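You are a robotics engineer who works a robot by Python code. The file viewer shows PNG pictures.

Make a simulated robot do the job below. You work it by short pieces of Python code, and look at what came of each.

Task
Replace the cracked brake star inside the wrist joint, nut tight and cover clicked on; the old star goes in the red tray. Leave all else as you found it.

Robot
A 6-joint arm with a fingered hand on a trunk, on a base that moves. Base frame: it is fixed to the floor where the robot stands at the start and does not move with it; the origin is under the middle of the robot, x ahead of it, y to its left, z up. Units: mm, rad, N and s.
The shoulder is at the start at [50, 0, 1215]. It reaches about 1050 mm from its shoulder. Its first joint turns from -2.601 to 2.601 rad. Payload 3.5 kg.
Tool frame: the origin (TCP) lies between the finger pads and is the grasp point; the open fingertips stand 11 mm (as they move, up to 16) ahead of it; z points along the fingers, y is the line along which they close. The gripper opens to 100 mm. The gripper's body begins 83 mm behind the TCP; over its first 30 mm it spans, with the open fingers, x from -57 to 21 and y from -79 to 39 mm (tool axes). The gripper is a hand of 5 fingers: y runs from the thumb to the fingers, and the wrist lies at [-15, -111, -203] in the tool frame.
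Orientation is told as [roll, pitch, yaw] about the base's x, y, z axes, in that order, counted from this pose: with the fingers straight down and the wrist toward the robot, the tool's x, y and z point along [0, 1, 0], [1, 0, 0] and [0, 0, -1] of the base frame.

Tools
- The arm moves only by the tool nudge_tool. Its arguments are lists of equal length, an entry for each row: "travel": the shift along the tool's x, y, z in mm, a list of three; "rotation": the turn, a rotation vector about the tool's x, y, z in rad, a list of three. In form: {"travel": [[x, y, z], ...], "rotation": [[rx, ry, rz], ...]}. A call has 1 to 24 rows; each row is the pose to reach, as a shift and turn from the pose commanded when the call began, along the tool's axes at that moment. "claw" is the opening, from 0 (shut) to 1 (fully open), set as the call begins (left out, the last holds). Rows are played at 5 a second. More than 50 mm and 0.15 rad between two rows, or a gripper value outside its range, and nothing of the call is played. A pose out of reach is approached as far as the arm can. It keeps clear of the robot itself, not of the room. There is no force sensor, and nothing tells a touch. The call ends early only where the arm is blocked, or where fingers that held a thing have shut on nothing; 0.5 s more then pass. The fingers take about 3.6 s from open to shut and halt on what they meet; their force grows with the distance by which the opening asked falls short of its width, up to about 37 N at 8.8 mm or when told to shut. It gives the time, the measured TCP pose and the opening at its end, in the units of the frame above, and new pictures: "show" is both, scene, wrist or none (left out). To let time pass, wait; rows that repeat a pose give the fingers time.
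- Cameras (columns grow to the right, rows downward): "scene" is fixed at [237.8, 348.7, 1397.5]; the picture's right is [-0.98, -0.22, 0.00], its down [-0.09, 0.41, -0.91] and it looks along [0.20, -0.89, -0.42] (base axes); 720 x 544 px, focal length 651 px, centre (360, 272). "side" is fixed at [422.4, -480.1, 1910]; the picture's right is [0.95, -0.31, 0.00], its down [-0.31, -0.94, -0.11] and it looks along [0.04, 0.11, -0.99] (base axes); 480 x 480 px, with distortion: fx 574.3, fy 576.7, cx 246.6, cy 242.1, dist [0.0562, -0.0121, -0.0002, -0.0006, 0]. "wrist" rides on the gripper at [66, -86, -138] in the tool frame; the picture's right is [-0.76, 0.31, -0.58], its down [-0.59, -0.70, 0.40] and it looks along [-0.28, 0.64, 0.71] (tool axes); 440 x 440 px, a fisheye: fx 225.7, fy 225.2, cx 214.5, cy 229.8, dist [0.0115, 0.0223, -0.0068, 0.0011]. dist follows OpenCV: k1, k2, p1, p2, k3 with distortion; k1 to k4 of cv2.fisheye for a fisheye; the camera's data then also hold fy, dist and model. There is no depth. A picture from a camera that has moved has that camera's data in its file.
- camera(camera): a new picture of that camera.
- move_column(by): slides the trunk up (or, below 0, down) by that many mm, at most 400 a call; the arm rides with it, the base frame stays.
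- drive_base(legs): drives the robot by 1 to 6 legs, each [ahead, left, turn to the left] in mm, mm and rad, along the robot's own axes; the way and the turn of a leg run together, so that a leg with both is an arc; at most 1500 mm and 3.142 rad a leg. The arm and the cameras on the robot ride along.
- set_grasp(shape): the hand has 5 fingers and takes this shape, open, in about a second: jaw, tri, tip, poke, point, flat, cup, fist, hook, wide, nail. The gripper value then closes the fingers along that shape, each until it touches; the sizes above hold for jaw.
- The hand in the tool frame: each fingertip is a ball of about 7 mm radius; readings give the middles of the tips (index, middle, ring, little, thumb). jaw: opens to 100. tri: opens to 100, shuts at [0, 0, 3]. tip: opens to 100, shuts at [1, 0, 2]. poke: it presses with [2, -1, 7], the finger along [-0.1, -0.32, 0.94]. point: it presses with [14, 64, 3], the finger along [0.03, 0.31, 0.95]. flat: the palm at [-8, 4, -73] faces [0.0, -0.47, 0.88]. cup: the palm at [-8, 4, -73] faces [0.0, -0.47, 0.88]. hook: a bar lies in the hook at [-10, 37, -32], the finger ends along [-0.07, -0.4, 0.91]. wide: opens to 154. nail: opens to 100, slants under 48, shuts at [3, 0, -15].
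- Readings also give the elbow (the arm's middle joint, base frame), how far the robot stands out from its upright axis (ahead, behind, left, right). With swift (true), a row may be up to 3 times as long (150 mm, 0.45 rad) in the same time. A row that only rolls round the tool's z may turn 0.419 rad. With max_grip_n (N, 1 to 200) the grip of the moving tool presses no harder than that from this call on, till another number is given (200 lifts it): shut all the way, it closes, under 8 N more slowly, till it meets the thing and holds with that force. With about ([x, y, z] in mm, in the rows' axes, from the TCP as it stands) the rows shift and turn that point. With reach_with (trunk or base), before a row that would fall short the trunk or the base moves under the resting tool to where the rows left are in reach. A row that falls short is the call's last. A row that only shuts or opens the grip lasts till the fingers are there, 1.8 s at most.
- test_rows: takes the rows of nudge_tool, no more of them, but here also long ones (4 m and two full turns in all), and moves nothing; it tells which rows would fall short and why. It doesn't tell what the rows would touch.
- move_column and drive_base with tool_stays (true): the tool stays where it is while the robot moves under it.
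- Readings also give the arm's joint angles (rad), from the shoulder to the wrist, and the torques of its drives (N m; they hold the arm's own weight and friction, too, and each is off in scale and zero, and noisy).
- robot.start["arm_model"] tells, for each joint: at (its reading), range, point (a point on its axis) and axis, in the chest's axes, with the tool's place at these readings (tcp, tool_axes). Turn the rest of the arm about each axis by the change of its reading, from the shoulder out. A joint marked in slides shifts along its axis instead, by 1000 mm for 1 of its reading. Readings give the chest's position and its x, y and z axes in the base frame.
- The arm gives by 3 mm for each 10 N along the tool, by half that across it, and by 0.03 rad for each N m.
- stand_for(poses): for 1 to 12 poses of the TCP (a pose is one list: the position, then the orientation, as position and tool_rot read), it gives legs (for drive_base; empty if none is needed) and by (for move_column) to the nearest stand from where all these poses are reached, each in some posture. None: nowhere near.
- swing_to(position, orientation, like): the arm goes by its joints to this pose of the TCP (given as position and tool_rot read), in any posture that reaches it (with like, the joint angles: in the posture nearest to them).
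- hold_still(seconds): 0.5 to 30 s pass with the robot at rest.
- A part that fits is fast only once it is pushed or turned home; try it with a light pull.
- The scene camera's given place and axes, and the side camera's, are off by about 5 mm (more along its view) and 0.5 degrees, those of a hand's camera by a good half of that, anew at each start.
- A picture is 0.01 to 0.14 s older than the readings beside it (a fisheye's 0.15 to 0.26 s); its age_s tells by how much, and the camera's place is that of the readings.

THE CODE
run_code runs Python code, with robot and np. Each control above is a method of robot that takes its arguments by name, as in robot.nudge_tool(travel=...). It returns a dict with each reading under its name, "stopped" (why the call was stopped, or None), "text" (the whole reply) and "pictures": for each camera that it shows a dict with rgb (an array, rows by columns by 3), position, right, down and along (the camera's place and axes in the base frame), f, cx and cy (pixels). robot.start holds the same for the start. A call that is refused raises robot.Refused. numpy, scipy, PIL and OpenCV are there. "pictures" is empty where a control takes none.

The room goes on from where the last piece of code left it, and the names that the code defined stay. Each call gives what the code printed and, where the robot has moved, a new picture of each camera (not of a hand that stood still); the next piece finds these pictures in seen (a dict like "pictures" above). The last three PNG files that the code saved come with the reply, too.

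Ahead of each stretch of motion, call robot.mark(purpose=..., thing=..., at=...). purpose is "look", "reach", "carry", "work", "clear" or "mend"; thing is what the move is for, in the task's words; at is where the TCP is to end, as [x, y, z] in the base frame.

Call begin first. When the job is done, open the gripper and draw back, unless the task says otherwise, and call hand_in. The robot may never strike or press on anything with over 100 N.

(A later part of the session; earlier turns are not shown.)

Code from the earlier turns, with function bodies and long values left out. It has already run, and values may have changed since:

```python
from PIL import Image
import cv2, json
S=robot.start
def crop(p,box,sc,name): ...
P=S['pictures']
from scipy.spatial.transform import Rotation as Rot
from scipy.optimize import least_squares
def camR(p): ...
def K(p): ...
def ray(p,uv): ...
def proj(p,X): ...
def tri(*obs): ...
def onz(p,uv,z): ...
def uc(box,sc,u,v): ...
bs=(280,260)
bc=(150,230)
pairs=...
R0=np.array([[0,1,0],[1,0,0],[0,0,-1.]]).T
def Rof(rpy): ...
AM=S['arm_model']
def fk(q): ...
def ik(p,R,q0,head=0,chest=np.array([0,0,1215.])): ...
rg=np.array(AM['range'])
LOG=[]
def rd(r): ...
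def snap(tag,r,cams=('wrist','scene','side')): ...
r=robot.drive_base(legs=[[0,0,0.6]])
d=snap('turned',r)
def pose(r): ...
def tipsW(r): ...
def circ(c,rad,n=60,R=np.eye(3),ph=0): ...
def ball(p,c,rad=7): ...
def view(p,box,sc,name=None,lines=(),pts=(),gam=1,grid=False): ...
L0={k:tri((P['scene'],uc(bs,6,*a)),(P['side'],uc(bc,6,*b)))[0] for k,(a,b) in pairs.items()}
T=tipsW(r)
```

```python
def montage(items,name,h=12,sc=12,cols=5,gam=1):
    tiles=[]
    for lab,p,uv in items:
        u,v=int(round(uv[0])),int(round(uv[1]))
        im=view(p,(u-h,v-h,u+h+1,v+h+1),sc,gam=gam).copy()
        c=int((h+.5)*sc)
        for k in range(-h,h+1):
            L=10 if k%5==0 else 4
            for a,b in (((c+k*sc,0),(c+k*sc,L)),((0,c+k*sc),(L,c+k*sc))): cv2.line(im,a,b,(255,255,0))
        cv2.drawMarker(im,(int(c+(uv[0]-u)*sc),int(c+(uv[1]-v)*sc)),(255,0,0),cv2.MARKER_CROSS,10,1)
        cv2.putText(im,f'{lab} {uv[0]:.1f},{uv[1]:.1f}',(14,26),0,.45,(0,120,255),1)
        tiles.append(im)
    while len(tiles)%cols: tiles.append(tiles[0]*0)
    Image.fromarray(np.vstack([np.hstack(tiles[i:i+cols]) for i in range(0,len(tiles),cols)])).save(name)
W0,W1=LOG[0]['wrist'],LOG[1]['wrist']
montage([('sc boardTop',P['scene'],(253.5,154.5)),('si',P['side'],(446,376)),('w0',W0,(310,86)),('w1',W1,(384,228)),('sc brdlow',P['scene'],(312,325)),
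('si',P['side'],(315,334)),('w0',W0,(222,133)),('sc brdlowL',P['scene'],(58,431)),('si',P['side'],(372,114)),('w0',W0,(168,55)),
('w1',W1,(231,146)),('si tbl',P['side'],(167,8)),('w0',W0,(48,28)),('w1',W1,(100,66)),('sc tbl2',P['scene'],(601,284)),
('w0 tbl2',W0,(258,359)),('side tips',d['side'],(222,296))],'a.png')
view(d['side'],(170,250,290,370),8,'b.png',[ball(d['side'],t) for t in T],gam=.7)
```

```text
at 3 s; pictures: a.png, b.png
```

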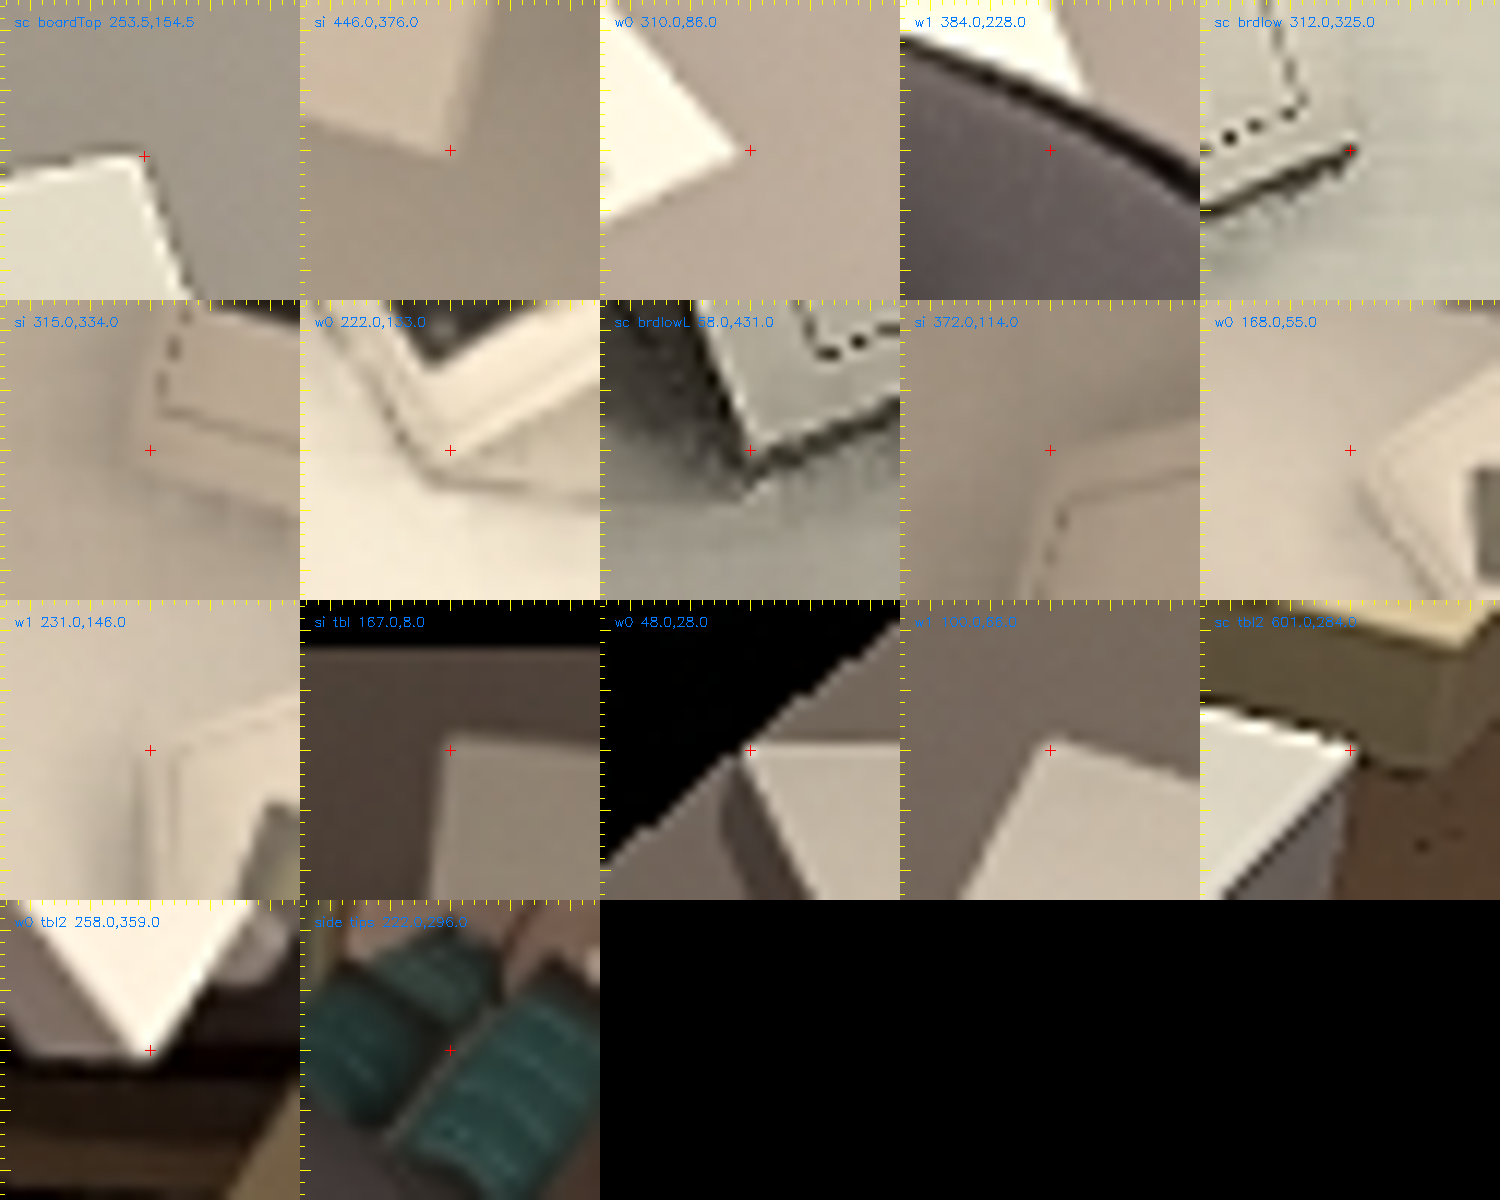

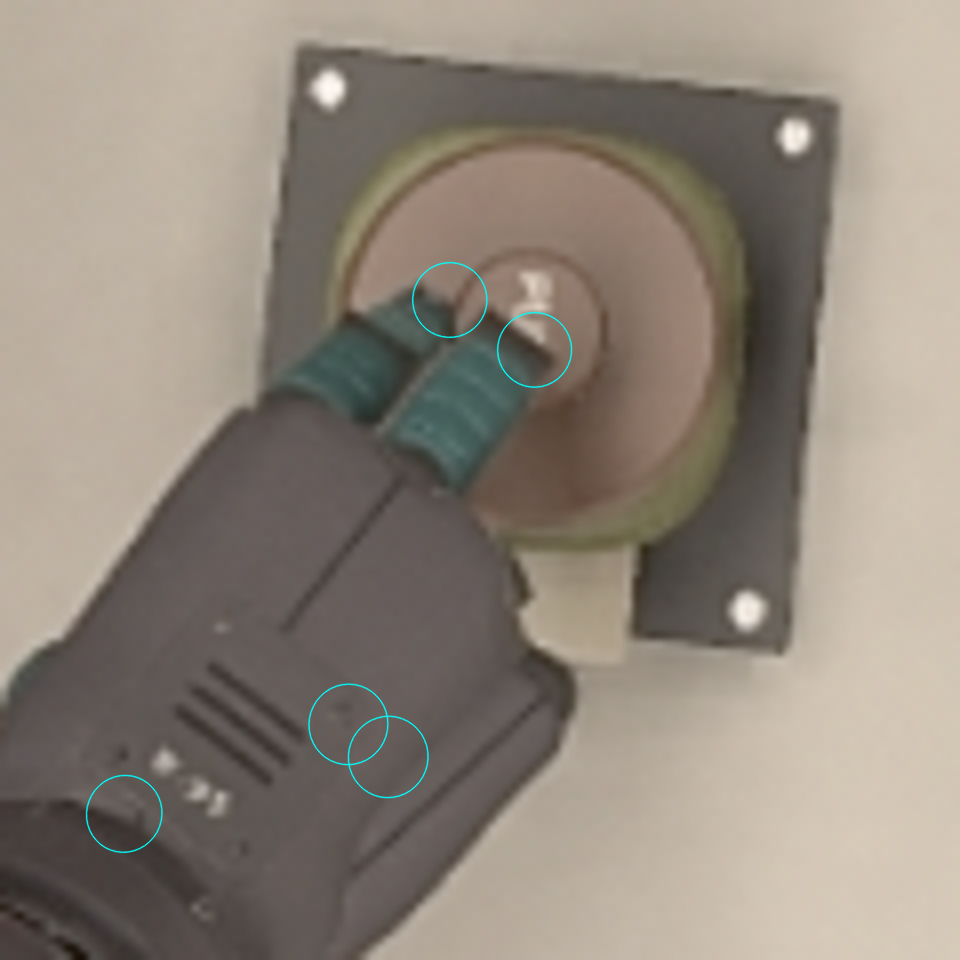

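```python
def mount(e):
    p,R=pose(e['r']);w=e['wrist'];return R.T@(w['position']-p),R.T@camR(w)
for e in LOG: print(mount(e)[0],Rot.from_matrix(mount(e)[1]).as_rotvec())
MP=np.mean([mount(e)[0] for e in LOG],0);MR=Rot.from_matrix([mount(e)[1] for e in LOG]).mean().as_matrix()
OBS=[] # (log index, cam, name, uv, sigma)
for k,(a,b) in pairs.items(): OBS+=[(0,'scene',k,uc(bs,6,*a),.4),(0,'side',k,uc(bc,6,*b),.3)]
OBS+=[(0,'side','screwD',uc(bc,6,680,577),.3)]
for k,a in dict(knobtop=(588,153),screwA=(202,345),screwC=(351,564),star=(556,877)).items(): OBS.append((0,'wrist',k,uc((120,60),7,*a),.4))
for k,a in dict(knobtop=(680,243),screwA=(198,235),screwC=(211,645),star=(208,1205)).items(): OBS.append((1,'wrist',k,uc((100,190),6,*a),.4))
OBS+=[(0,'wrist','boardTop',(309.2,86.2),.6),(0,'wrist','tbl',(47.2,27.5),.6),(0,'wrist','tbl2',(257.8,360),.6),(1,'wrist','tbl',(99.4,64.7),.5),(0,'side','tbl',(166.7,6.7),.5),(0,'side','boardTop',(446,377),.8),(0,'scene','boardTop',(253.2,154.2),.8),(0,'scene','tbl2',(601.8,283.7),.6)]
for k,a in {4:(873,490),0:(382,572),1:(336,560)}.items(): OBS.append((1,'scene',k,uc((320,180),7,*a),1.))
for k,a in {4:(455,942),0:(727,187),1:(802,253)}.items(): OBS.append((1,'wrist',k,uc((100,190),6,*a),2. if k==4 else 1.))
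LM={'star':L0['star'],'boardTop':np.array([643,-647,1128.]),'tbl':np.array([454,103,866.]),'tbl2':onz(P['scene'],(601.8,283.7),866)}
AX={'knobtop':1003.}   # points on the joint's axis
def withpose(p,pos,R):
    q=dict(p);q['position']=pos;q['right'],q['down'],q['along']=R.T;return q
def rv(v): return Rot.from_rotvec(v).as_matrix()
CAL={'scene':np.zeros(6),'side':np.zeros(6),'wrist':np.zeros(6)};DP={}
def tpose(i,dp=None):
    dp=DP if dp is None else dp
    if i<0:i+=len(LOG)
    p,R=pose(LOG[i]['r']);e=dp.get(i,np.zeros(6));return p+e[:3],rv(e[3:])@R
def cam(i,c,cal=None,dp=None):
    cal=cal or CAL;p=LOG[i][c];x=cal[c]
    if c=='wrist':
        tp,R=tpose(i,dp);return withpose(p,tp+R@(MP+x[:3]),R@rv(x[3:])@MR)
    return withpose(p,p['position']+x[:3],rv(x[3:])@camR(p))
SP,SR=.35,.0015
def BA(verbose=True):
    global CAL,DP,J,PT
    idx=sorted({o[0] for o in OBS if o[1]=='wrist' or not isinstance(o[2],str)});lk=list(LM);ak=list(AX)
    x0=np.r_[np.zeros(18+6*len(idx)),[415,-449,-.416,53,874],np.concatenate([LM[k] for k in lk]),[AX[k] for k in ak]]
    def un(x):
        cal={'scene':x[:6],'side':x[6:12],'wrist':x[12:18]};dp={i:x[18+6*n:24+6*n] for n,i in enumerate(idx)};o=18+6*len(idx)
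        j=x[o:o+5];o+=5;pt={k:x[o+3*n:o+3*n+3] for n,k in enumerate(lk)};o+=3*len(lk)
        for n,k in enumerate(ak): pt[k]=np.array([j[0],j[1],x[o+n]])
        for k,s in dict(screwA=(-1,1),screwB=(1,1),screwC=(-1,-1),screwD=(1,-1)).items(): pt[k]=np.array([j[0],j[1],j[4]])+rv([0,0,j[2]])@np.array([s[0],s[1],0])*j[3]
        return cal,dp,j,pt
    def f(x):
        cal,dp,j,pt=un(x);res=[];cc={}
        for i,c,k,uv,s in OBS:
            if (i,c) not in cc: cc[i,c]=cam(i,c,cal,dp)
            if isinstance(k,str): X=pt[k]
            else: tp,R=tpose(i,dp);X=tp+R@np.array(LOG[i]['r']['fingertips'][k])
            res.append((proj(cc[i,c],X)[0]-uv)/s)
        for c,(a,b) in dict(scene=(5,.008),side=(5,.008),wrist=(2.5,.004)).items(): res+= [cal[c][:3]/a,cal[c][3:]/b]
        for i in idx: res+=[dp[i][:3]/SP,dp[i][3:]/SR]
        res.append([(pt['tbl'][2]-pt['tbl2'][2])/.3])
        return np.concatenate(res)
    s=least_squares(f,x0,x_scale='jac',loss='soft_l1',f_scale=2);CAL,DP,J,PT=un(s.x)
    sd=np.sqrt(np.diag(np.linalg.inv(s.jac.T@s.jac)));c2,_,j2,_=un(sd)
    if verbose:
        for c in CAL: print(c,CAL[c][:3],CAL[c][3:]*1000,'sd',c2[c][:3],c2[c][3:]*1000)
        print('J',J,j2);print({k:np.round(v,1).tolist() for k,v in PT.items()})
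        e=s.fun[:2*len(OBS)].reshape(-1,2);print('rms',np.sqrt((e**2).mean()))
        for o,q in zip(OBS,e):
            if np.abs(q).max()>2: print(o[:3],q*o[4])
BA()
```

```text
[  66.124  -84.657 -138.604] [-0.659  0.794  2.423]
[  66.261  -86.403 -138.234] [-0.657  0.796  2.423]
scene [ 0.593 26.546  3.189] [-2.859  0.899  5.199] sd [3.289 4.138 3.415] [3.495 3.138 3.315]
side [3.074 4.277 5.236] [ 4.596 -7.722  5.563] sd [3.142 3.202 3.572] [3.112 3.007 3.442]
wrist [ 2.192 -3.109 -4.145] [-0.164  2.242  0.872] sd [0.963 0.997 1.056] [2.492 2.772 2.698]
J [ 424.424 -439.523   -0.412   53.525  868.227] [1.069 0.875 0.004 0.248 1.331]
{'star': [287.3, -579.2, 874.9], 'boardTop': [656.1, -639.8, 1129.3], 'tbl': [463.1, 125.8, 856.2], 'tbl2': [31.6, -850.8, 856.1], 'knobtop': [424.4, -439.5, 1000.2], 'screwA': [396.8, -369.1, 868.2], 'screwB': [494.9, -411.9, 868.2], 'screwC': [354.0, -467.2, 868.2], 'screwD': [452.1, -510.0, 868.2]}
rms 1.0102073277343608
(1, 'wrist', 'star') [-0.975  0.262]
(0, 'wrist', 'tbl') [-1.286  0.53 ]
(1, 'wrist', 4) [ 5.396 -6.139]
at 3 s; pictures: none, as the robot has not moved
```

```python
from scipy.interpolate import PchipInterpolator
CMD=[np.array(r['position'],float),Rof([0.001,-0.001,0.61])]
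HIST=[]
def yawof(R): return Rot.from_matrix(R@R0.T).as_euler('xyz')
def rel(rows):
    p0,Rc=CMD
    return dict(travel=[(Rc.T@(p-p0)).tolist() for p,R in rows],rotation=[Rot.from_matrix(Rc.T@R).as_rotvec().tolist() for p,R in rows])
def play(rows,**kw):
    global CMD,r
    r=robot.nudge_tool(**rel(rows),**kw)
    CMD=[np.array(rows[-1][0],float),rows[-1][1]]
    p,R=pose(r);HIST.append((CMD,r))
    print('t',r['time'],'stop',r['stopped'],'pos',p,r['tool_rot'],'err',p-CMD[0],Rot.from_matrix(R@CMD[1].T).as_rotvec()*1000,'w',r['grip_width'],'tips',[r['fingertips'][i] for i in (0,1,4)],'tq',r['joint torques'])
    if r['stopped']: print(r['text'])
    return r
def path(wps,v=40,w=.13,n=None):
    # wps: [x,y,z,yaw]; smooth curve from the commanded pose, eased at both ends
    e=yawof(CMD[1]);Q=np.array([np.r_[CMD[0],e]]+[np.r_[q[:3],0,0,q[3]] if len(q)==4 else q for q in wps],float)
    dl=np.maximum(np.linalg.norm(np.diff(Q[:,:3],axis=0),axis=1)/v,np.linalg.norm(np.diff(Q[:,3:],axis=0),axis=1)/w)+1e-6
    s=np.r_[0,np.cumsum(dl)];F=PchipInterpolator(s,Q)
    n=n or int(np.ceil(s[-1]*1.05+1));st=np.ones(n)
    if n>2: st[0]=st[-1]=.5
    return [(q[:3],Rof(q[3:])) for q in F(np.cumsum(st)/st.sum()*s[-1])]
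def stay(n=1): return [(CMD[0],CMD[1])]*n
YAW=0.2
robot.mark(purpose='reach',thing='cover',at=[424,-440,990])
play(path([[424.4,-439.5,1022,YAW]],v=25),claw=.55)
d=snap('over knob',r);print(mount(d)[0])
i=len(LOG)-1;T=tipsW(r)
view(cam(i,'wrist'),(90,190,290,420),5,'a.png',[ball(cam(i,'wrist'),t) for t in T]+[circ(PT['knobtop'],15)],PT.values(),gam=.7)
view(cam(i,'scene'),(290,200,440,360),7,'b.png',[ball(cam(i,'scene'),t) for t in T]+[circ(PT['knobtop'],15),circ(PT['knobtop']-[0,0,20],13),circ(PT['knobtop']-[0,0,22],38),circ(PT['knobtop']-[0,0,64],38)],PT.values(),gam=.7)
```

```text
t 5.0 stop None pos [ 423.9 -436.7 1023.2] [0.001, -0.003, 0.203] err [-0.5  2.8  1.2] [ 1.58  -2.739  3.001] w 57.1 tips [[8.7, 34.2, 4.5], [-9.1, 34.9, 3.0], [-0.5, -35.7, 3.0]] tq [0.21, 13.99, -0.69, 1.17, 0.86, 0.14, -0.03]
[  66.017  -87.508 -138.497]
at 5 s; pictures: scene, wrist, side, a.png, b.png
```

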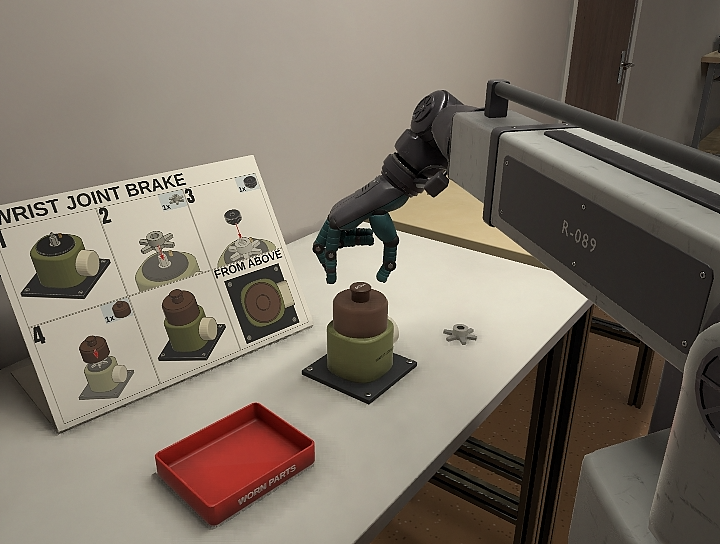

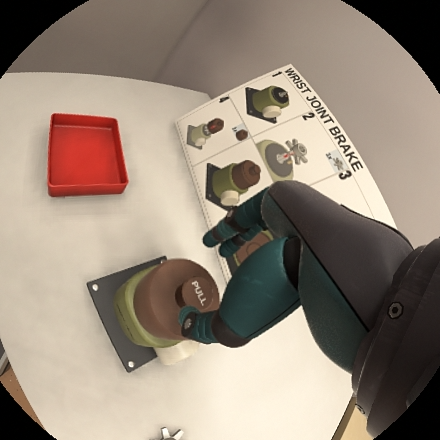

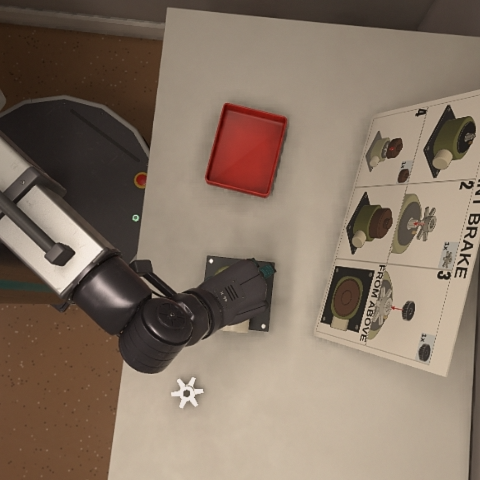

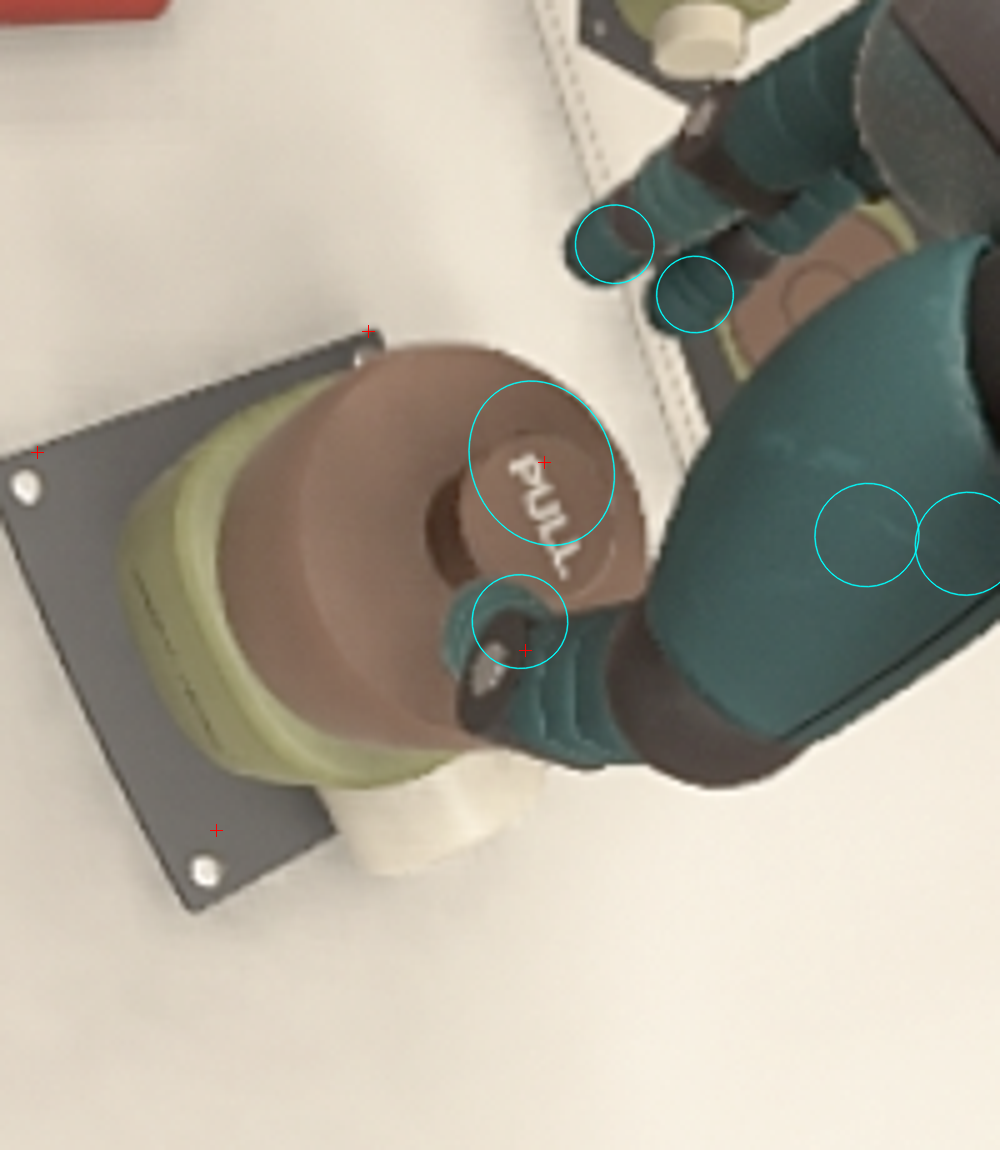

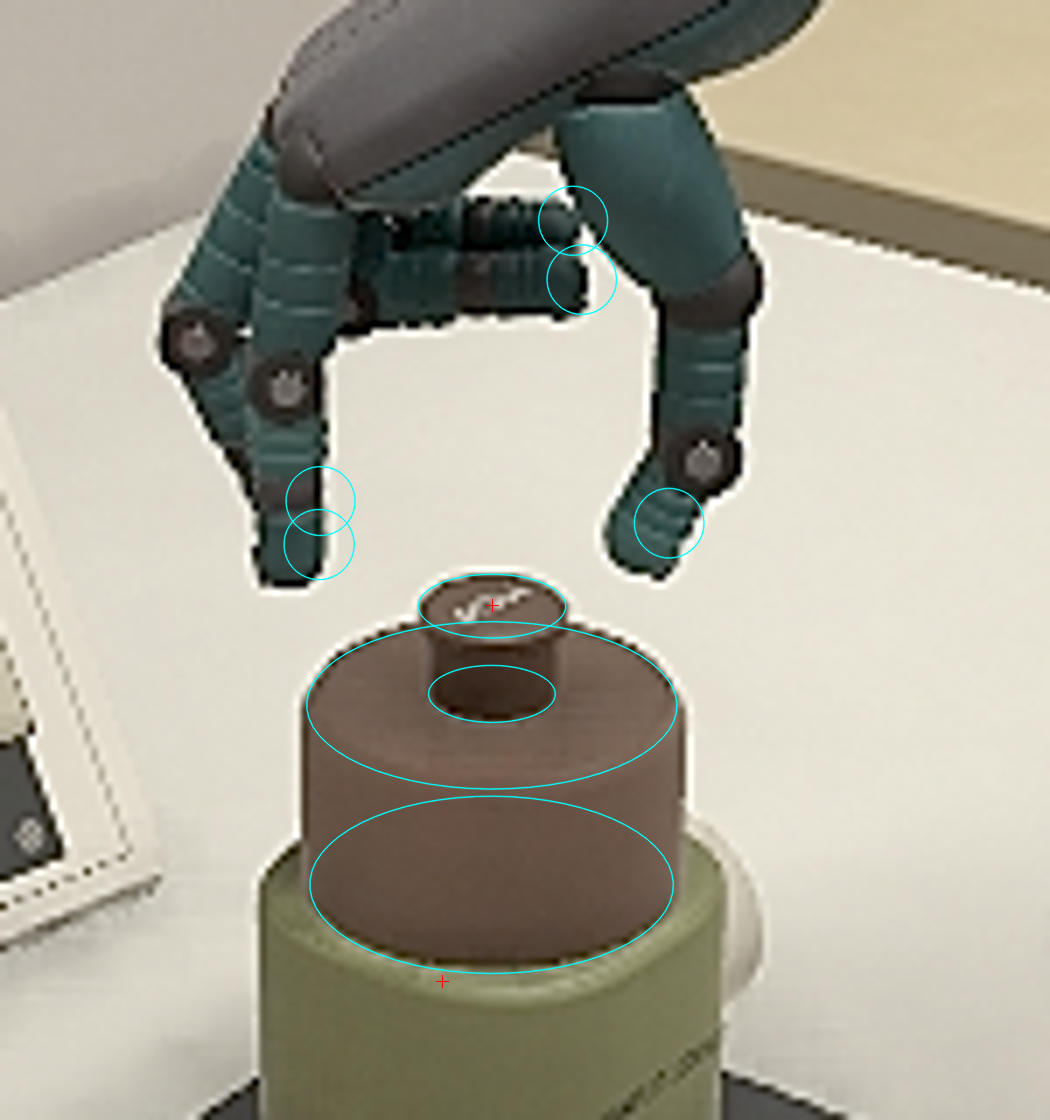

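```python
print(r['text'])
for e in LOG:
    q=e['r'];p,R=fk(np.array(q['joint angles']));h=q['robot x, y, heading']
    print(e['tag'],q['position'],q['tool_rot'],h,q['chest position'],'fk',rv([0,0,h[2]])@p+[0,0,1215],yawof(rv([0,0,h[2]])@R), e['wrist']['age_s'])
print(d['rc'].keys())
for c in ('wrist','scene','side'):
    print(c,np.abs(seen[c]['rgb'].astype(int)-d[c]['rgb']).mean(),seen[c]['position'],d[c]['position'])
Image.fromarray(np.clip(128+3*(seen['wrist']['rgb'].astype(int)-d['wrist']['rgb']),0,255).astype(np.uint8)).resize((880,880)).save('a.png')
view(d['side'],(190,240,310,360),8,'b.png',[ball(d['side'],t) for t in T],gam=.7)
view(d['scene'],(290,200,440,360),7,'c.png',[ball(d['scene'],t) for t in T],gam=.7)
```

```text
time: 5.0
position: [423.9, -436.7, 1023.2]
tool_rot: [0.001, -0.003, 0.203]
grip_width: 57.1
shape: tri
fingertips: [[8.7, 34.2, 4.5], [-9.1, 34.9, 3.0], [-23.1, -17.5, -40.4], [-33.5, -15.6, -49.1], [-0.5, -35.7, 3.0]]
joint angles: [1.674, 1.59, 0.0, 0.093, 0.623, -1.407, -1.316]
joint torques: [0.21, 13.99, -0.69, 1.17, 0.86, 0.14, -0.03]
elbow: [272.1, -383.8, 1225.0]
joints allow a turn about the tool's z of: [3.142, -1.047]
trunk travel left (down, up): [-710.0, 0.0]
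robot x, y, heading: [-0.6, -0.6, 0.61]
stands out: [310.0, 336.0, 319.0, 666.0]
chest position: [-0.7, -1.7, 1215.9]
chest axes: [[0.8195, 0.5731, 0.0019], [-0.5731, 0.8195, 0.0006], [-0.0012, -0.0016, 1.0]]
start [21.3, -598.3, 1041.0] [0.001, -0.002, 0.001] [0.8, 4.5, -0.001] [-2.3, -0.2, 1215.6] fk [  25.595 -596.524 1042.269] [-0.001  0.003 -0.002] 0.248
turned [362.7, -479.1, 1041.1] [0.001, 0.0, 0.61] [-0.6, -0.6, 0.61] [-0.5, -2.1, 1215.9] fk [ 363.698 -475.298 1042.44 ] [0.002 0.003 0.609] 0.228
over knob [423.9, -436.7, 1023.2] [0.001, -0.003, 0.203] [-0.6, -0.6, 0.61] [-0.7, -1.7, 1215.9] fk [ 426.445 -432.861 1023.76 ] [-0.001  0.001  0.206] 0.246
dict_keys(['stopped', 'text', 'taken', 'pictures'])
wrist 5.710545798898072 [ 324.5 -389.9 1161.5] [ 324.5 -389.9 1161.5]
scene 0.8154939406318082 [ 237.8  348.7 1397.5] [ 237.8  348.7 1397.5]
side 0.7995746527777777 [ 422.4 -480.1 1910. ] [ 422.4 -480.1 1910. ]
at 5 s; pictures: a.png, b.png, c.png
```

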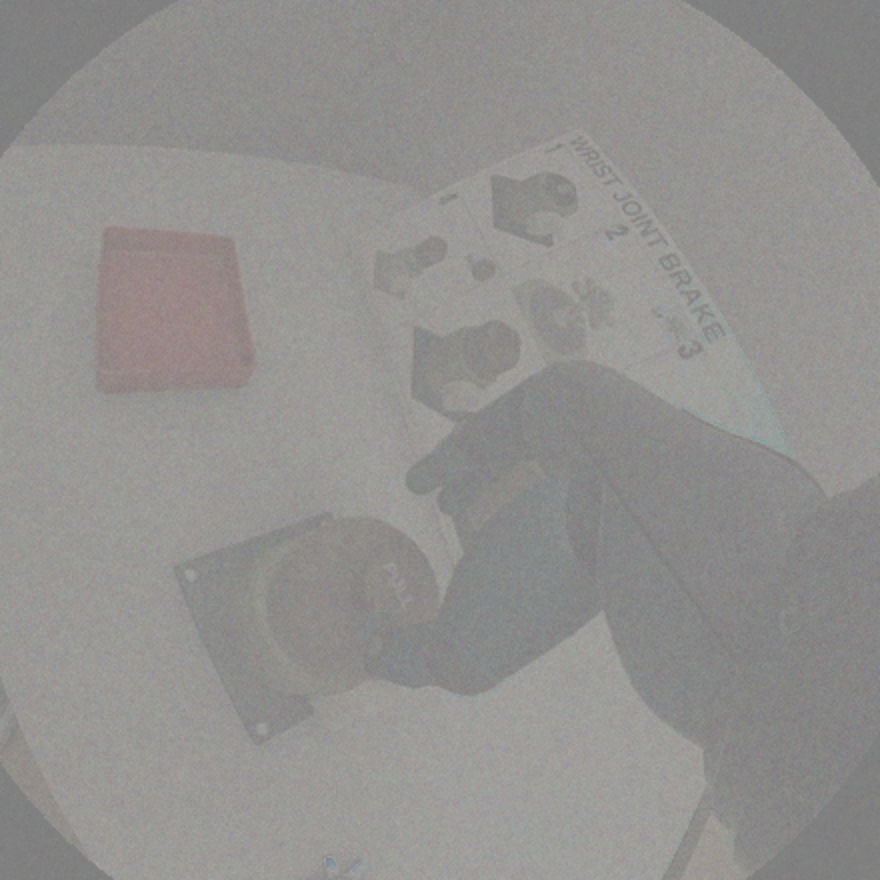

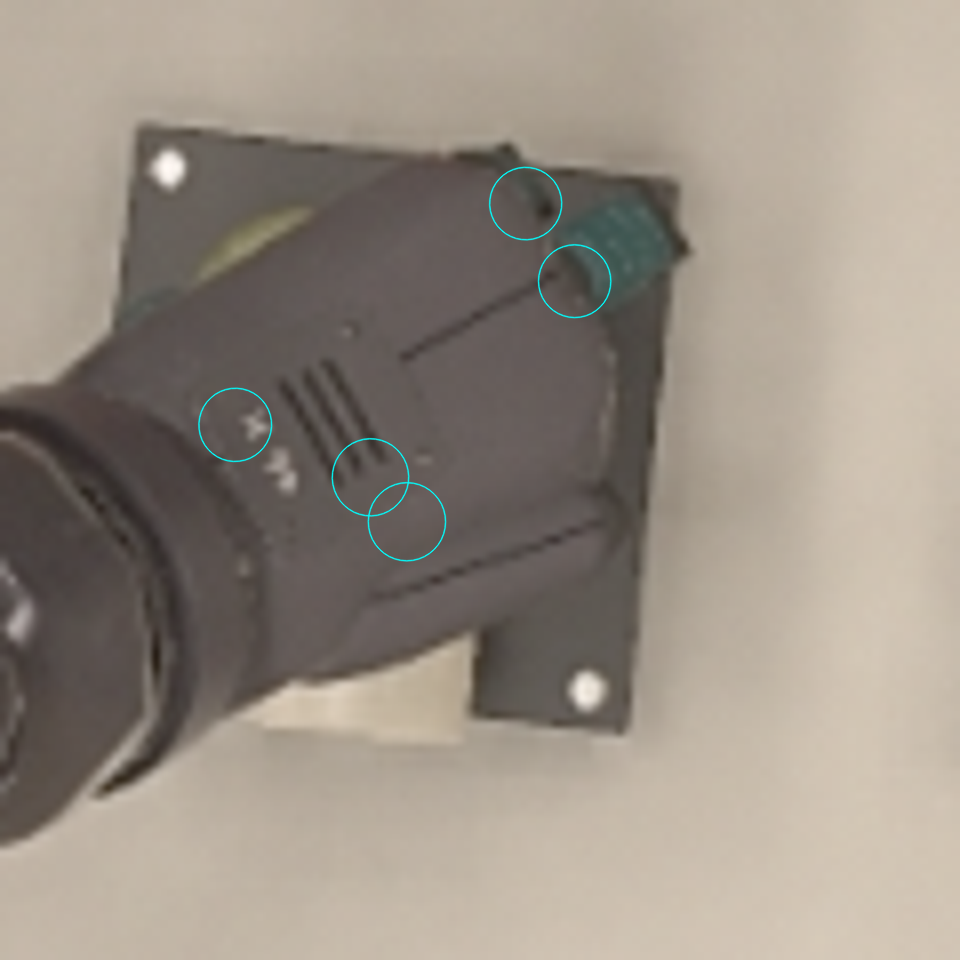

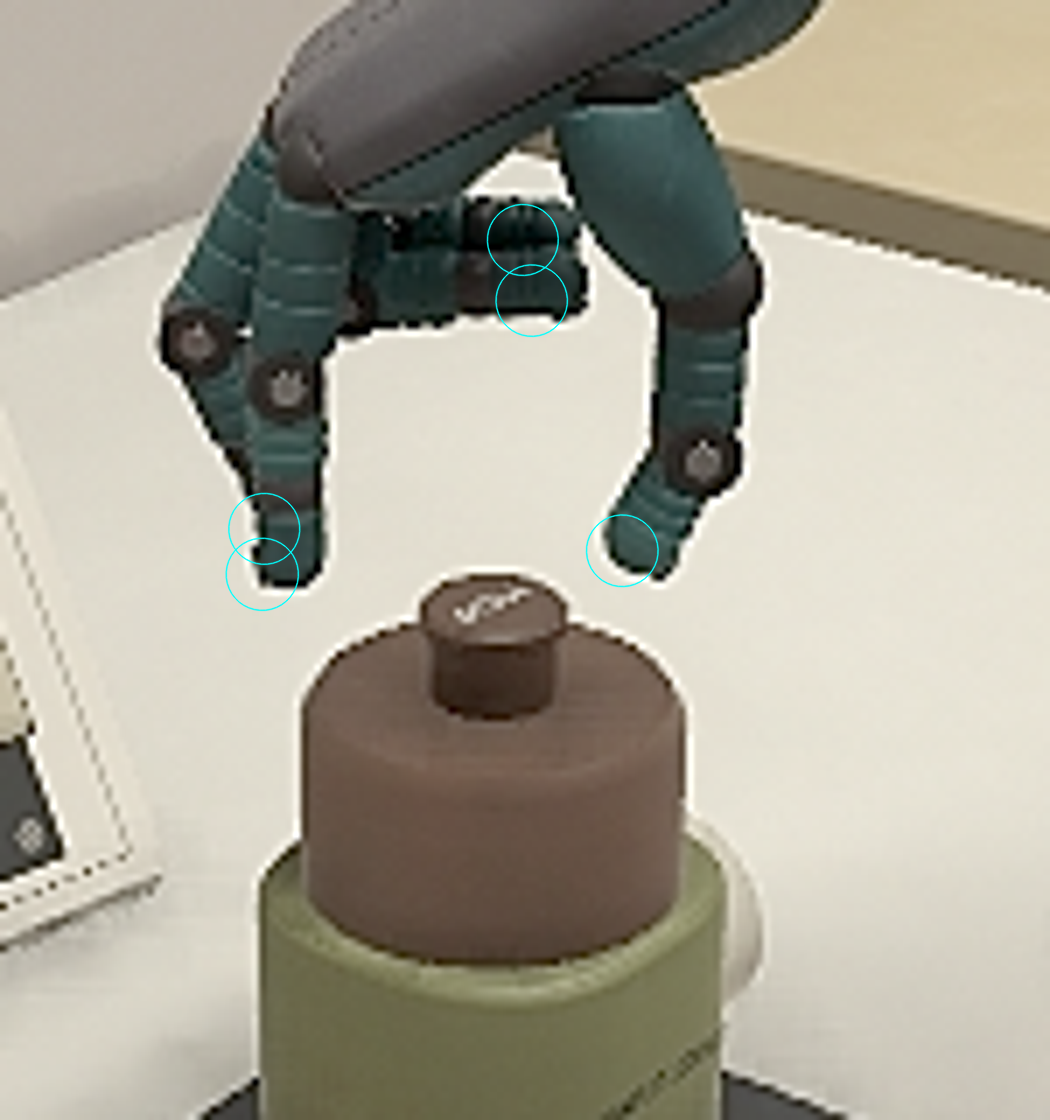

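```python
def snap(tag,r,cams=('wrist','scene','side'),n=4):
    d={'tag':tag,'r':r,'cmd':CMD}
    robot.camera(camera='side')
    for c in cams[::-1]:
        ps=[robot.camera(camera=c)['pictures'][c] for _ in range(n if c=='wrist' else 1)]
        d[c]=dict(ps[-1]);d[c]['rgb']=np.round(np.mean([p['rgb'] for p in ps],0)).astype(np.uint8)
    LOG.append(d); return d
def blob(p,uv,h=4,dark=False):
    g=p['rgb'].astype(float).mean(2)
    if dark: g=255-g
    uv=np.array(uv,float)
    for _ in range(3):
        u,v=np.round(uv).astype(int);yy,xx=np.mgrid[v-h:v+h+1,u-h:u+h+1];a=g[yy,xx];m=np.hypot(xx-uv[0],yy-uv[1])<=h
        lo=np.percentile(a[m],15);hi=a[m].max();w=np.clip((a-lo)/(hi-lo)-.15,0,.5)*m
        uv=np.array([(w*xx).sum(),(w*yy).sum()])/w.sum()
    return uv
for k,a in dict(screwA=(27,487),screwC=(206,871)).items(): OBS.append((2,'wrist',k,blob(LOG[2]['wrist'],uc((90,190),5,*a)),.3));print(OBS[-1],uc((90,190),5,*a))
OBS.append((2,'wrist','knobtop',uc((90,190),5,538,519),.5))
for k,a in {4:(642,540),0:(289,553)}.items(): OBS.append((2,'scene',k,uc((290,200),7,*a),.7))
for k,a in {4:(497,632),0:(604,247),1:(684,297)}.items(): OBS.append((2,'wrist',k,uc((90,190),5,*a),1.5 if k==4 else 1.))
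def BA(verbose=True):
    global CAL,DP,J,PT
    idx=sorted({o[0] for o in OBS if o[1]=='wrist' or not isinstance(o[2],str)});lk=list(LM);ak=list(AX)
    x0=np.r_[np.zeros(18+6*len(idx)),[415,-449,-.416,53,874],np.concatenate([LM[k] for k in lk]),[AX[k] for k in ak]]
    def un(x):
        cal={'scene':x[:6],'side':x[6:12],'wrist':x[12:18]};dp={i:x[18+6*n:24+6*n] for n,i in enumerate(idx)};o=18+6*len(idx)
        j=x[o:o+5];o+=5;pt={k:x[o+3*n:o+3*n+3] for n,k in enumerate(lk)};o+=3*len(lk)
        for n,k in enumerate(ak): pt[k]=np.array([j[0],j[1],x[o+n]])
        for k,s in dict(screwA=(-1,1),screwB=(1,1),screwC=(-1,-1),screwD=(1,-1)).items(): pt[k]=np.array([j[0],j[1],j[4]])+rv([0,0,j[2]])@np.array([s[0],s[1],0])*j[3]
        return cal,dp,j,pt
    def f(x):
        cal,dp,j,pt=un(x);res=[];cc={}
        for i,c,k,uv,s in OBS:
            if (i,c) not in cc: cc[i,c]=cam(i,c,cal,dp)
            if isinstance(k,str): X=pt[k]
            else: tp,R=tpose(i,dp);X=tp+R@np.array(LOG[i]['r']['fingertips'][k])
            res.append((proj(cc[i,c],X)[0]-uv)/s)
        for c,(a,b) in dict(scene=(4,.008),side=(4,.008),wrist=(2.2,.004)).items(): res+= [camR(P[c] if c!='wrist' else withpose(P[c],MP,MR)).T@cal[c][:3]/a/[1,1,2.5],cal[c][3:]/b]
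        for i in idx: res+=[dp[i][:3]/(SP if i else np.array([8,8,1])),dp[i][3:]/(SR if i else np.array([.002,.002,.012]))]
        res.append([(pt['tbl'][2]-pt['tbl2'][2])/.3])
        return np.concatenate(res)
    s=least_squares(f,x0,x_scale='jac',loss='soft_l1',f_scale=3);CAL,DP,J,PT=un(s.x)
    sd=np.sqrt(np.diag(np.linalg.inv(s.jac.T@s.jac)));c2,_,j2,_=un(sd)
    if verbose:
        for c in CAL: print(c,CAL[c][:3],CAL[c][3:]*1000,'sd',c2[c][:3],c2[c][3:]*1000)
        print('J',J,j2);print({k:np.round(v,1).tolist() for k,v in PT.items()})
        for i in idx: print(i,DP[i][:3],DP[i][3:]*1000)
        e=s.fun[:2*len(OBS)].reshape(-1,2);print('rms',np.sqrt((e**2).mean()))
        for o,q in zip(OBS,e):
            if np.abs(q).max()>2: print(o[:3],q*o[4])
SP,SR=1.,.002
BA()
i=2;print(tpose(2)[0])
def tipsC(i): 
    p,R=tpose(i);return p+np.array(LOG[i]['r']['fingertips'])@R.T
def balls(i,c): return [ball(cam(i,c),t) for t in tipsC(i)[[0,1,4]]]
def cover_lines(top,R=np.eye(3)): return [circ(top-R@[0,0,h],q,R=R) for h,q in((0,15),(20,13),(22,39),(62,39))]
view(cam(i,'wrist'),(90,190,290,420),5,'a.png',balls(i,'wrist')+cover_lines(PT['knobtop']),PT.values(),gam=.7)
view(cam(i,'scene'),(290,200,440,360),7,'b.png',balls(i,'scene')+cover_lines(PT['knobtop']),PT.values(),gam=.7)
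```

```text
(2, 'wrist', 'screwA', array([ 94.744, 286.941]), 0.3) (94.9, 286.9)
(2, 'wrist', 'screwC', array([130.575, 363.917]), 0.3) (130.7, 363.7)
scene [-0.078 -2.067 -5.243] [-1.433  2.619  9.597] sd [3.177 5.329 3.7  ] [3.053 2.863 3.38 ]
side [  1.04    4.921 -21.612] [ 2.81  -5.763  5.636] sd [2.735 2.613 5.697] [2.598 2.731 3.607]
wrist [-0.754  2.446 -0.093] [1.717 4.905 3.224] sd [0.796 0.914 1.053] [2.346 2.577 3.155]
J [ 420.424 -441.915   -0.415   51.865  874.721] [1.334 1.036 0.004 0.356 1.593]
{'star': [288.0, -576.7, 882.1], 'boardTop': [645.9, -634.9, 1126.5], 'tbl': [457.6, 103.7, 864.8], 'tbl2': [43.7, -838.1, 864.8], 'knobtop': [420.4, -441.9, 1002.5], 'screwA': [393.9, -373.5, 874.7], 'screwB': [488.8, -415.3, 874.7], 'screwC': [352.1, -468.5, 874.7], 'screwD': [447.0, -510.3, 874.7]}
0 [11.862  0.943  0.329] [ 0.159 -0.181 14.016]
1 [-3.346 -2.099 -0.277] [ 0.015  3.419 -3.651]
2 [2.917 1.698 0.339] [-0.179 -2.174  1.679]
rms 0.8710550161973469
(2, 'wrist', 'screwC') [ 0.661 -0.485]
(2, 'scene', 0) [-1.974  0.482]
[ 426.817 -435.002 1023.539]
at 5 s; pictures: a.png, b.png
```

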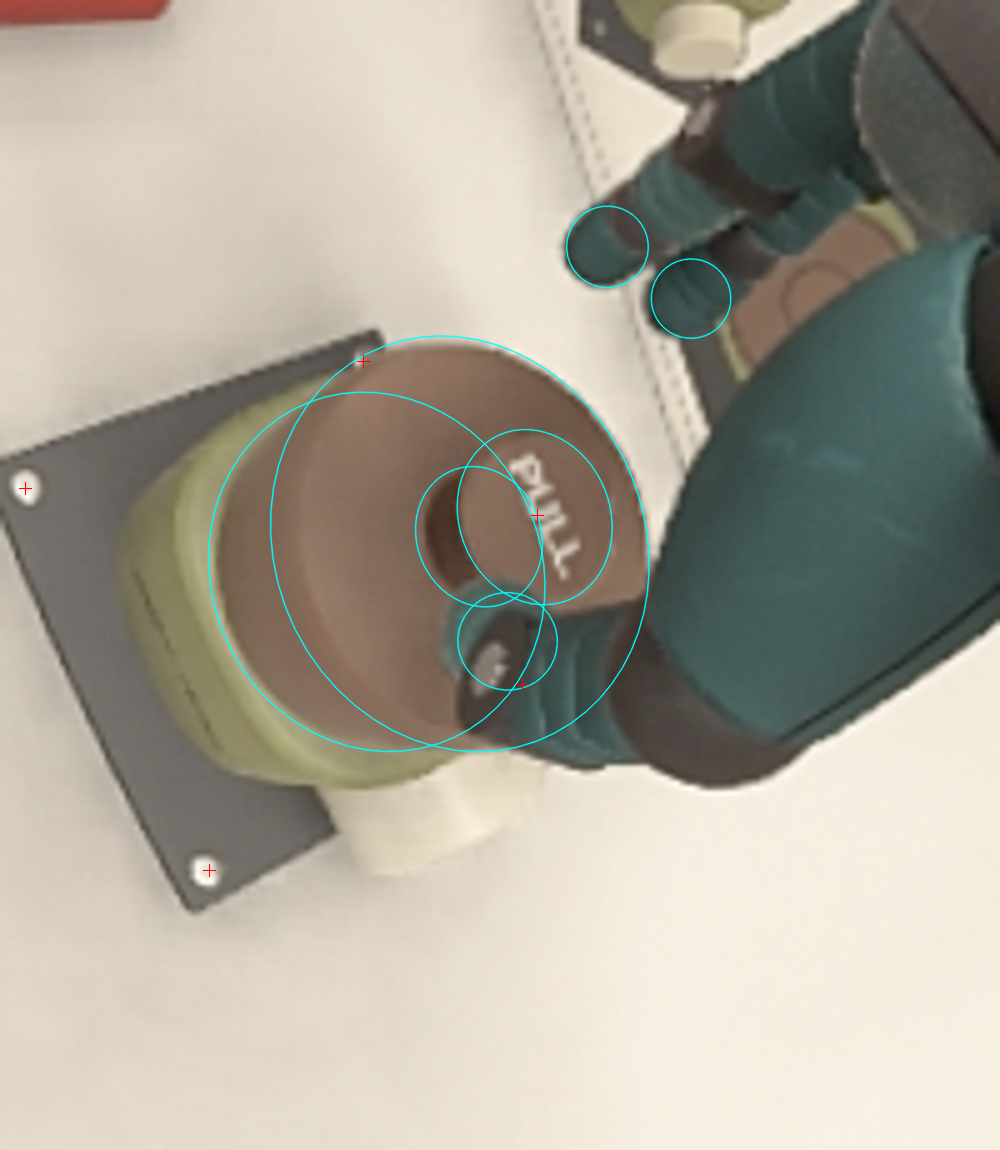

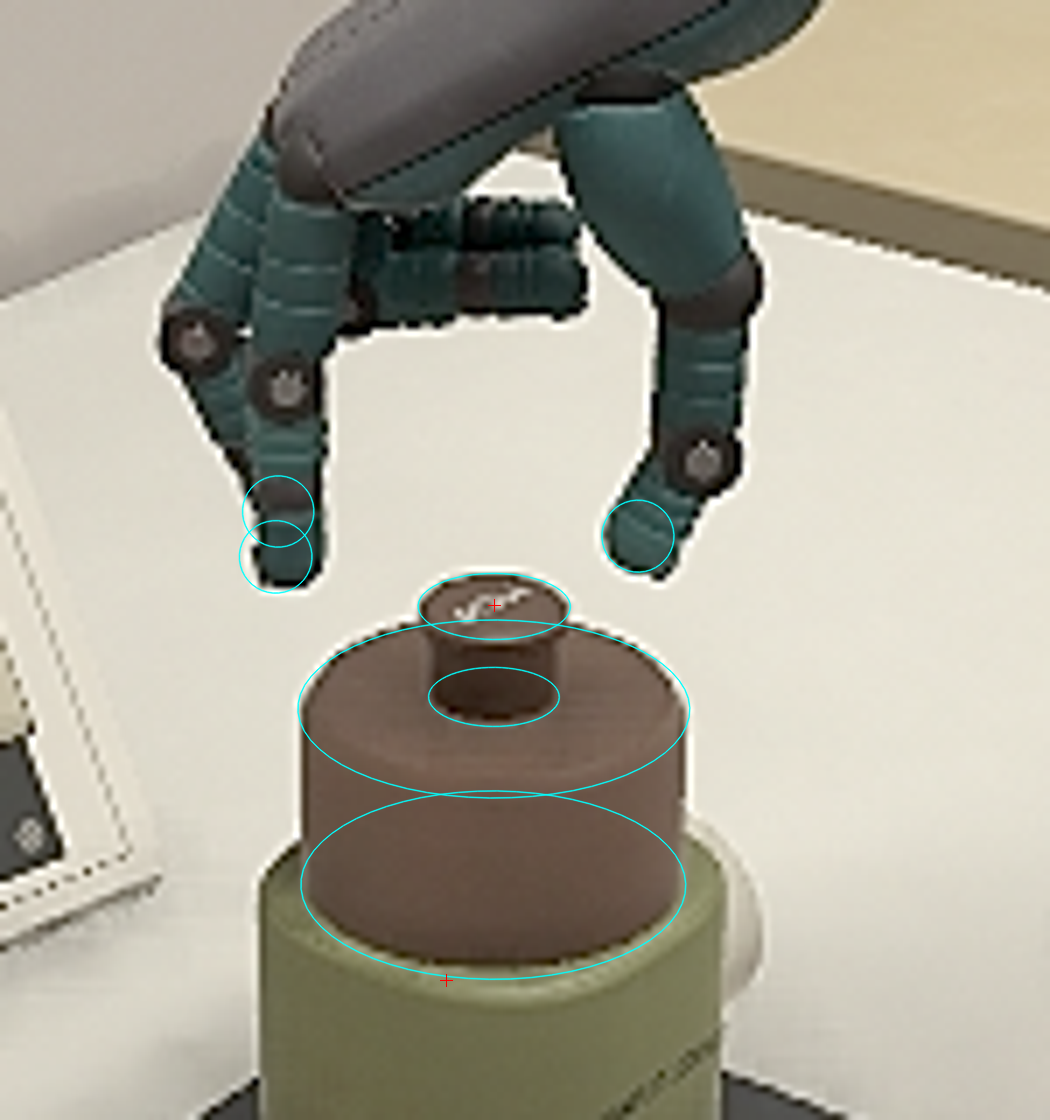

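```python
import inspect
LOOSE={0,1}
OBS=[o for o in OBS if not (o[0]==1 and o[1]=='scene')]
def BA(verbose=True):
    global CAL,DP,J,PT
    idx=sorted({o[0] for o in OBS if o[1]=='wrist' or not isinstance(o[2],str)});lk=list(LM);ak=list(AX)
    x0=np.r_[CAL['scene'],CAL['side'],CAL['wrist'],np.concatenate([DP.get(i,np.zeros(6)) for i in idx]),J,np.concatenate([PT.get(k,LM[k]) for k in lk]),[AX[k] for k in ak]]
    def un(x):
        cal={'scene':x[:6],'side':x[6:12],'wrist':x[12:18]};dp={i:x[18+6*n:24+6*n] for n,i in enumerate(idx)};o=18+6*len(idx)
        j=x[o:o+5];o+=5;pt={k:x[o+3*n:o+3*n+3] for n,k in enumerate(lk)};o+=3*len(lk)
        for n,k in enumerate(ak): pt[k]=np.array([j[0],j[1],x[o+n]])
        for k,s in dict(screwA=(-1,1),screwB=(1,1),screwC=(-1,-1),screwD=(1,-1)).items(): pt[k]=np.array([j[0],j[1],j[4]])+rv([0,0,j[2]])@np.array([s[0],s[1],0])*j[3]
        return cal,dp,j,pt
    def f(x):
        cal,dp,j,pt=un(x);res=[];cc={}
        for i,c,k,uv,s in OBS:
            if (i,c) not in cc: cc[i,c]=cam(i,c,cal,dp)
            if isinstance(k,str): X=pt[k]
            else: tp,R=tpose(i,dp);X=tp+R@np.array(LOG[i]['r']['fingertips'][k])
            res.append((proj(cc[i,c],X)[0]-uv)/s)
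        for c,(a,b) in dict(scene=(4,.008),side=(4,.008),wrist=(2.2,.004)).items(): res+= [camR(P[c] if c!='wrist' else withpose(P[c],MP,MR)).T@cal[c][:3]/a/[1,1,2.5],cal[c][3:]/b]
        for i in idx: res+=[dp[i][:3]/(SP if i not in LOOSE else np.array([10,10,1])),dp[i][3:]/(SR if i not in LOOSE else np.array([.002,.002,.015]))]
        res.append([(pt['tbl'][2]-pt['tbl2'][2])/.3])
        return np.concatenate(res)
    s=least_squares(f,x0,x_scale='jac',loss='soft_l1',f_scale=3,ftol=1e-5);CAL,DP,J,PT=un(s.x)
    sd=np.sqrt(np.diag(np.linalg.inv(s.jac.T@s.jac)));c2,_,j2,_=un(sd)
    if verbose:
        for c in CAL: print(c,CAL[c][:3],CAL[c][3:]*1000,'sd',c2[c][:3],c2[c][3:]*1000)
        print('J',J,j2);print({k:np.round(v,1).tolist() for k,v in PT.items()})
        for i in idx: print(i,DP[i][:3],DP[i][3:]*1000)
        e=s.fun[:2*len(OBS)].reshape(-1,2);print('rms',np.sqrt((e**2).mean()))
        for o,q in zip(OBS,e):
            if np.abs(q).max()>2: print(o[:3],q*o[4])
BA();print(PT['knobtop']-tpose(2)[0])
```

```text
scene [0.115 8.049 1.172] [0.538 4.425 4.61 ] sd [3.268 5.521 3.715] [2.964 2.896 3.501]
side [ 0.435  2.194 -8.97 ] [ 0.879 -4.77  -2.179] sd [2.724 2.644 5.86 ] [2.552 2.694 4.018]
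wrist [-1.743  2.171  0.161] [ 0.04   2.753 -2.442] sd [0.798 0.929 1.088] [2.309 2.485 3.331]
J [ 419.056 -445.969   -0.419   52.725  869.813] [1.191 1.192 0.004 0.376 1.866]
{'star': [282.9, -582.0, 877.6], 'boardTop': [647.4, -643.6, 1125.8], 'tbl': [461.5, 107.8, 860.1], 'tbl2': [33.5, -845.9, 860.1], 'knobtop': [419.1, -446.0, 999.5], 'screwA': [392.4, -376.3, 869.8], 'screwB': [488.7, -419.3, 869.8], 'screwC': [349.4, -472.7, 869.8], 'screwD': [445.7, -515.6, 869.8]}
0 [ 1.35  -0.801  0.059] [0.817 0.284 1.132]
1 [-10.459  -5.86    0.383] [  0.051   0.102 -21.17 ]
2 [-0.01  -0.164 -0.27 ] [ 0.1   -0.618  0.535]
rms 0.5108688520086698
[ -4.834  -9.105 -23.401]
at 5 s; pictures: none, as the robot has not moved
```

```python
CMD=[np.array([424.0,-437.3,1022.9]),Rof([0.0005,-0.001,0.201])]
robot.mark(purpose='reach',thing='cover',at=[419,-446,993.5])
play(path([[419.3,-445.5,1005,YAW],[419.1,-446,993.5,YAW]],v=12))
play(stay(1),claw=0)
d=snap('knob gripped',r);i=len(LOG)-1
def show(i,lines=(),pts=(),wb=(110,180,290,380),sb=None,gam=.7,tips=True,ws=6,ss=8):
    if sb is None:
        u,v=proj(cam(i,'scene'),tpose(i)[0])[0];sb=(u-60,v-50,u+60,v+70)
    view(cam(i,'wrist'),wb,ws,'a.png',(balls(i,'wrist') if tips else [])+list(lines),pts,gam=gam)
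    view(cam(i,'scene'),sb,ss,'b.png',(balls(i,'scene') if tips else [])+list(lines),pts,gam=gam)
    print('boxes',wb,ws,np.round(sb),ss)
show(i,cover_lines(PT['knobtop'])[:2],PT.values(),wb=(70,200,270,400))
```

```text
t 6.2 stop None pos [ 418.4 -445.2  992.8] [0.003, 0.002, 0.197] err [-0.7  0.8 -0.7] [ 2.547  2.552 -3.003] w 57.1 tips [[8.7, 34.2, 4.5], [-9.1, 34.9, 3.0], [-0.5, -35.7, 3.0]] tq [-0.34, 14.2, -1.13, -0.45, 0.78, 0.27, -0.06]
t 8.9 stop None pos [ 418.3 -445.3  993.1] [0.003, 0.002, 0.199] err [-0.8  0.7 -0.4] [ 2.544  2.555 -1.003] w 15.0 tips [[9.2, 14.9, 4.3], [-8.5, 16.7, 3.3], [0.3, -17.7, 2.1]] tq [1.63, 16.26, -1.0, 0.62, 0.53, 0.49, -0.14]
boxes (70, 200, 270, 400) 6 [300. 241. 420. 361.] 8
at 9 s; pictures: scene, wrist, side, a.png, b.png
```

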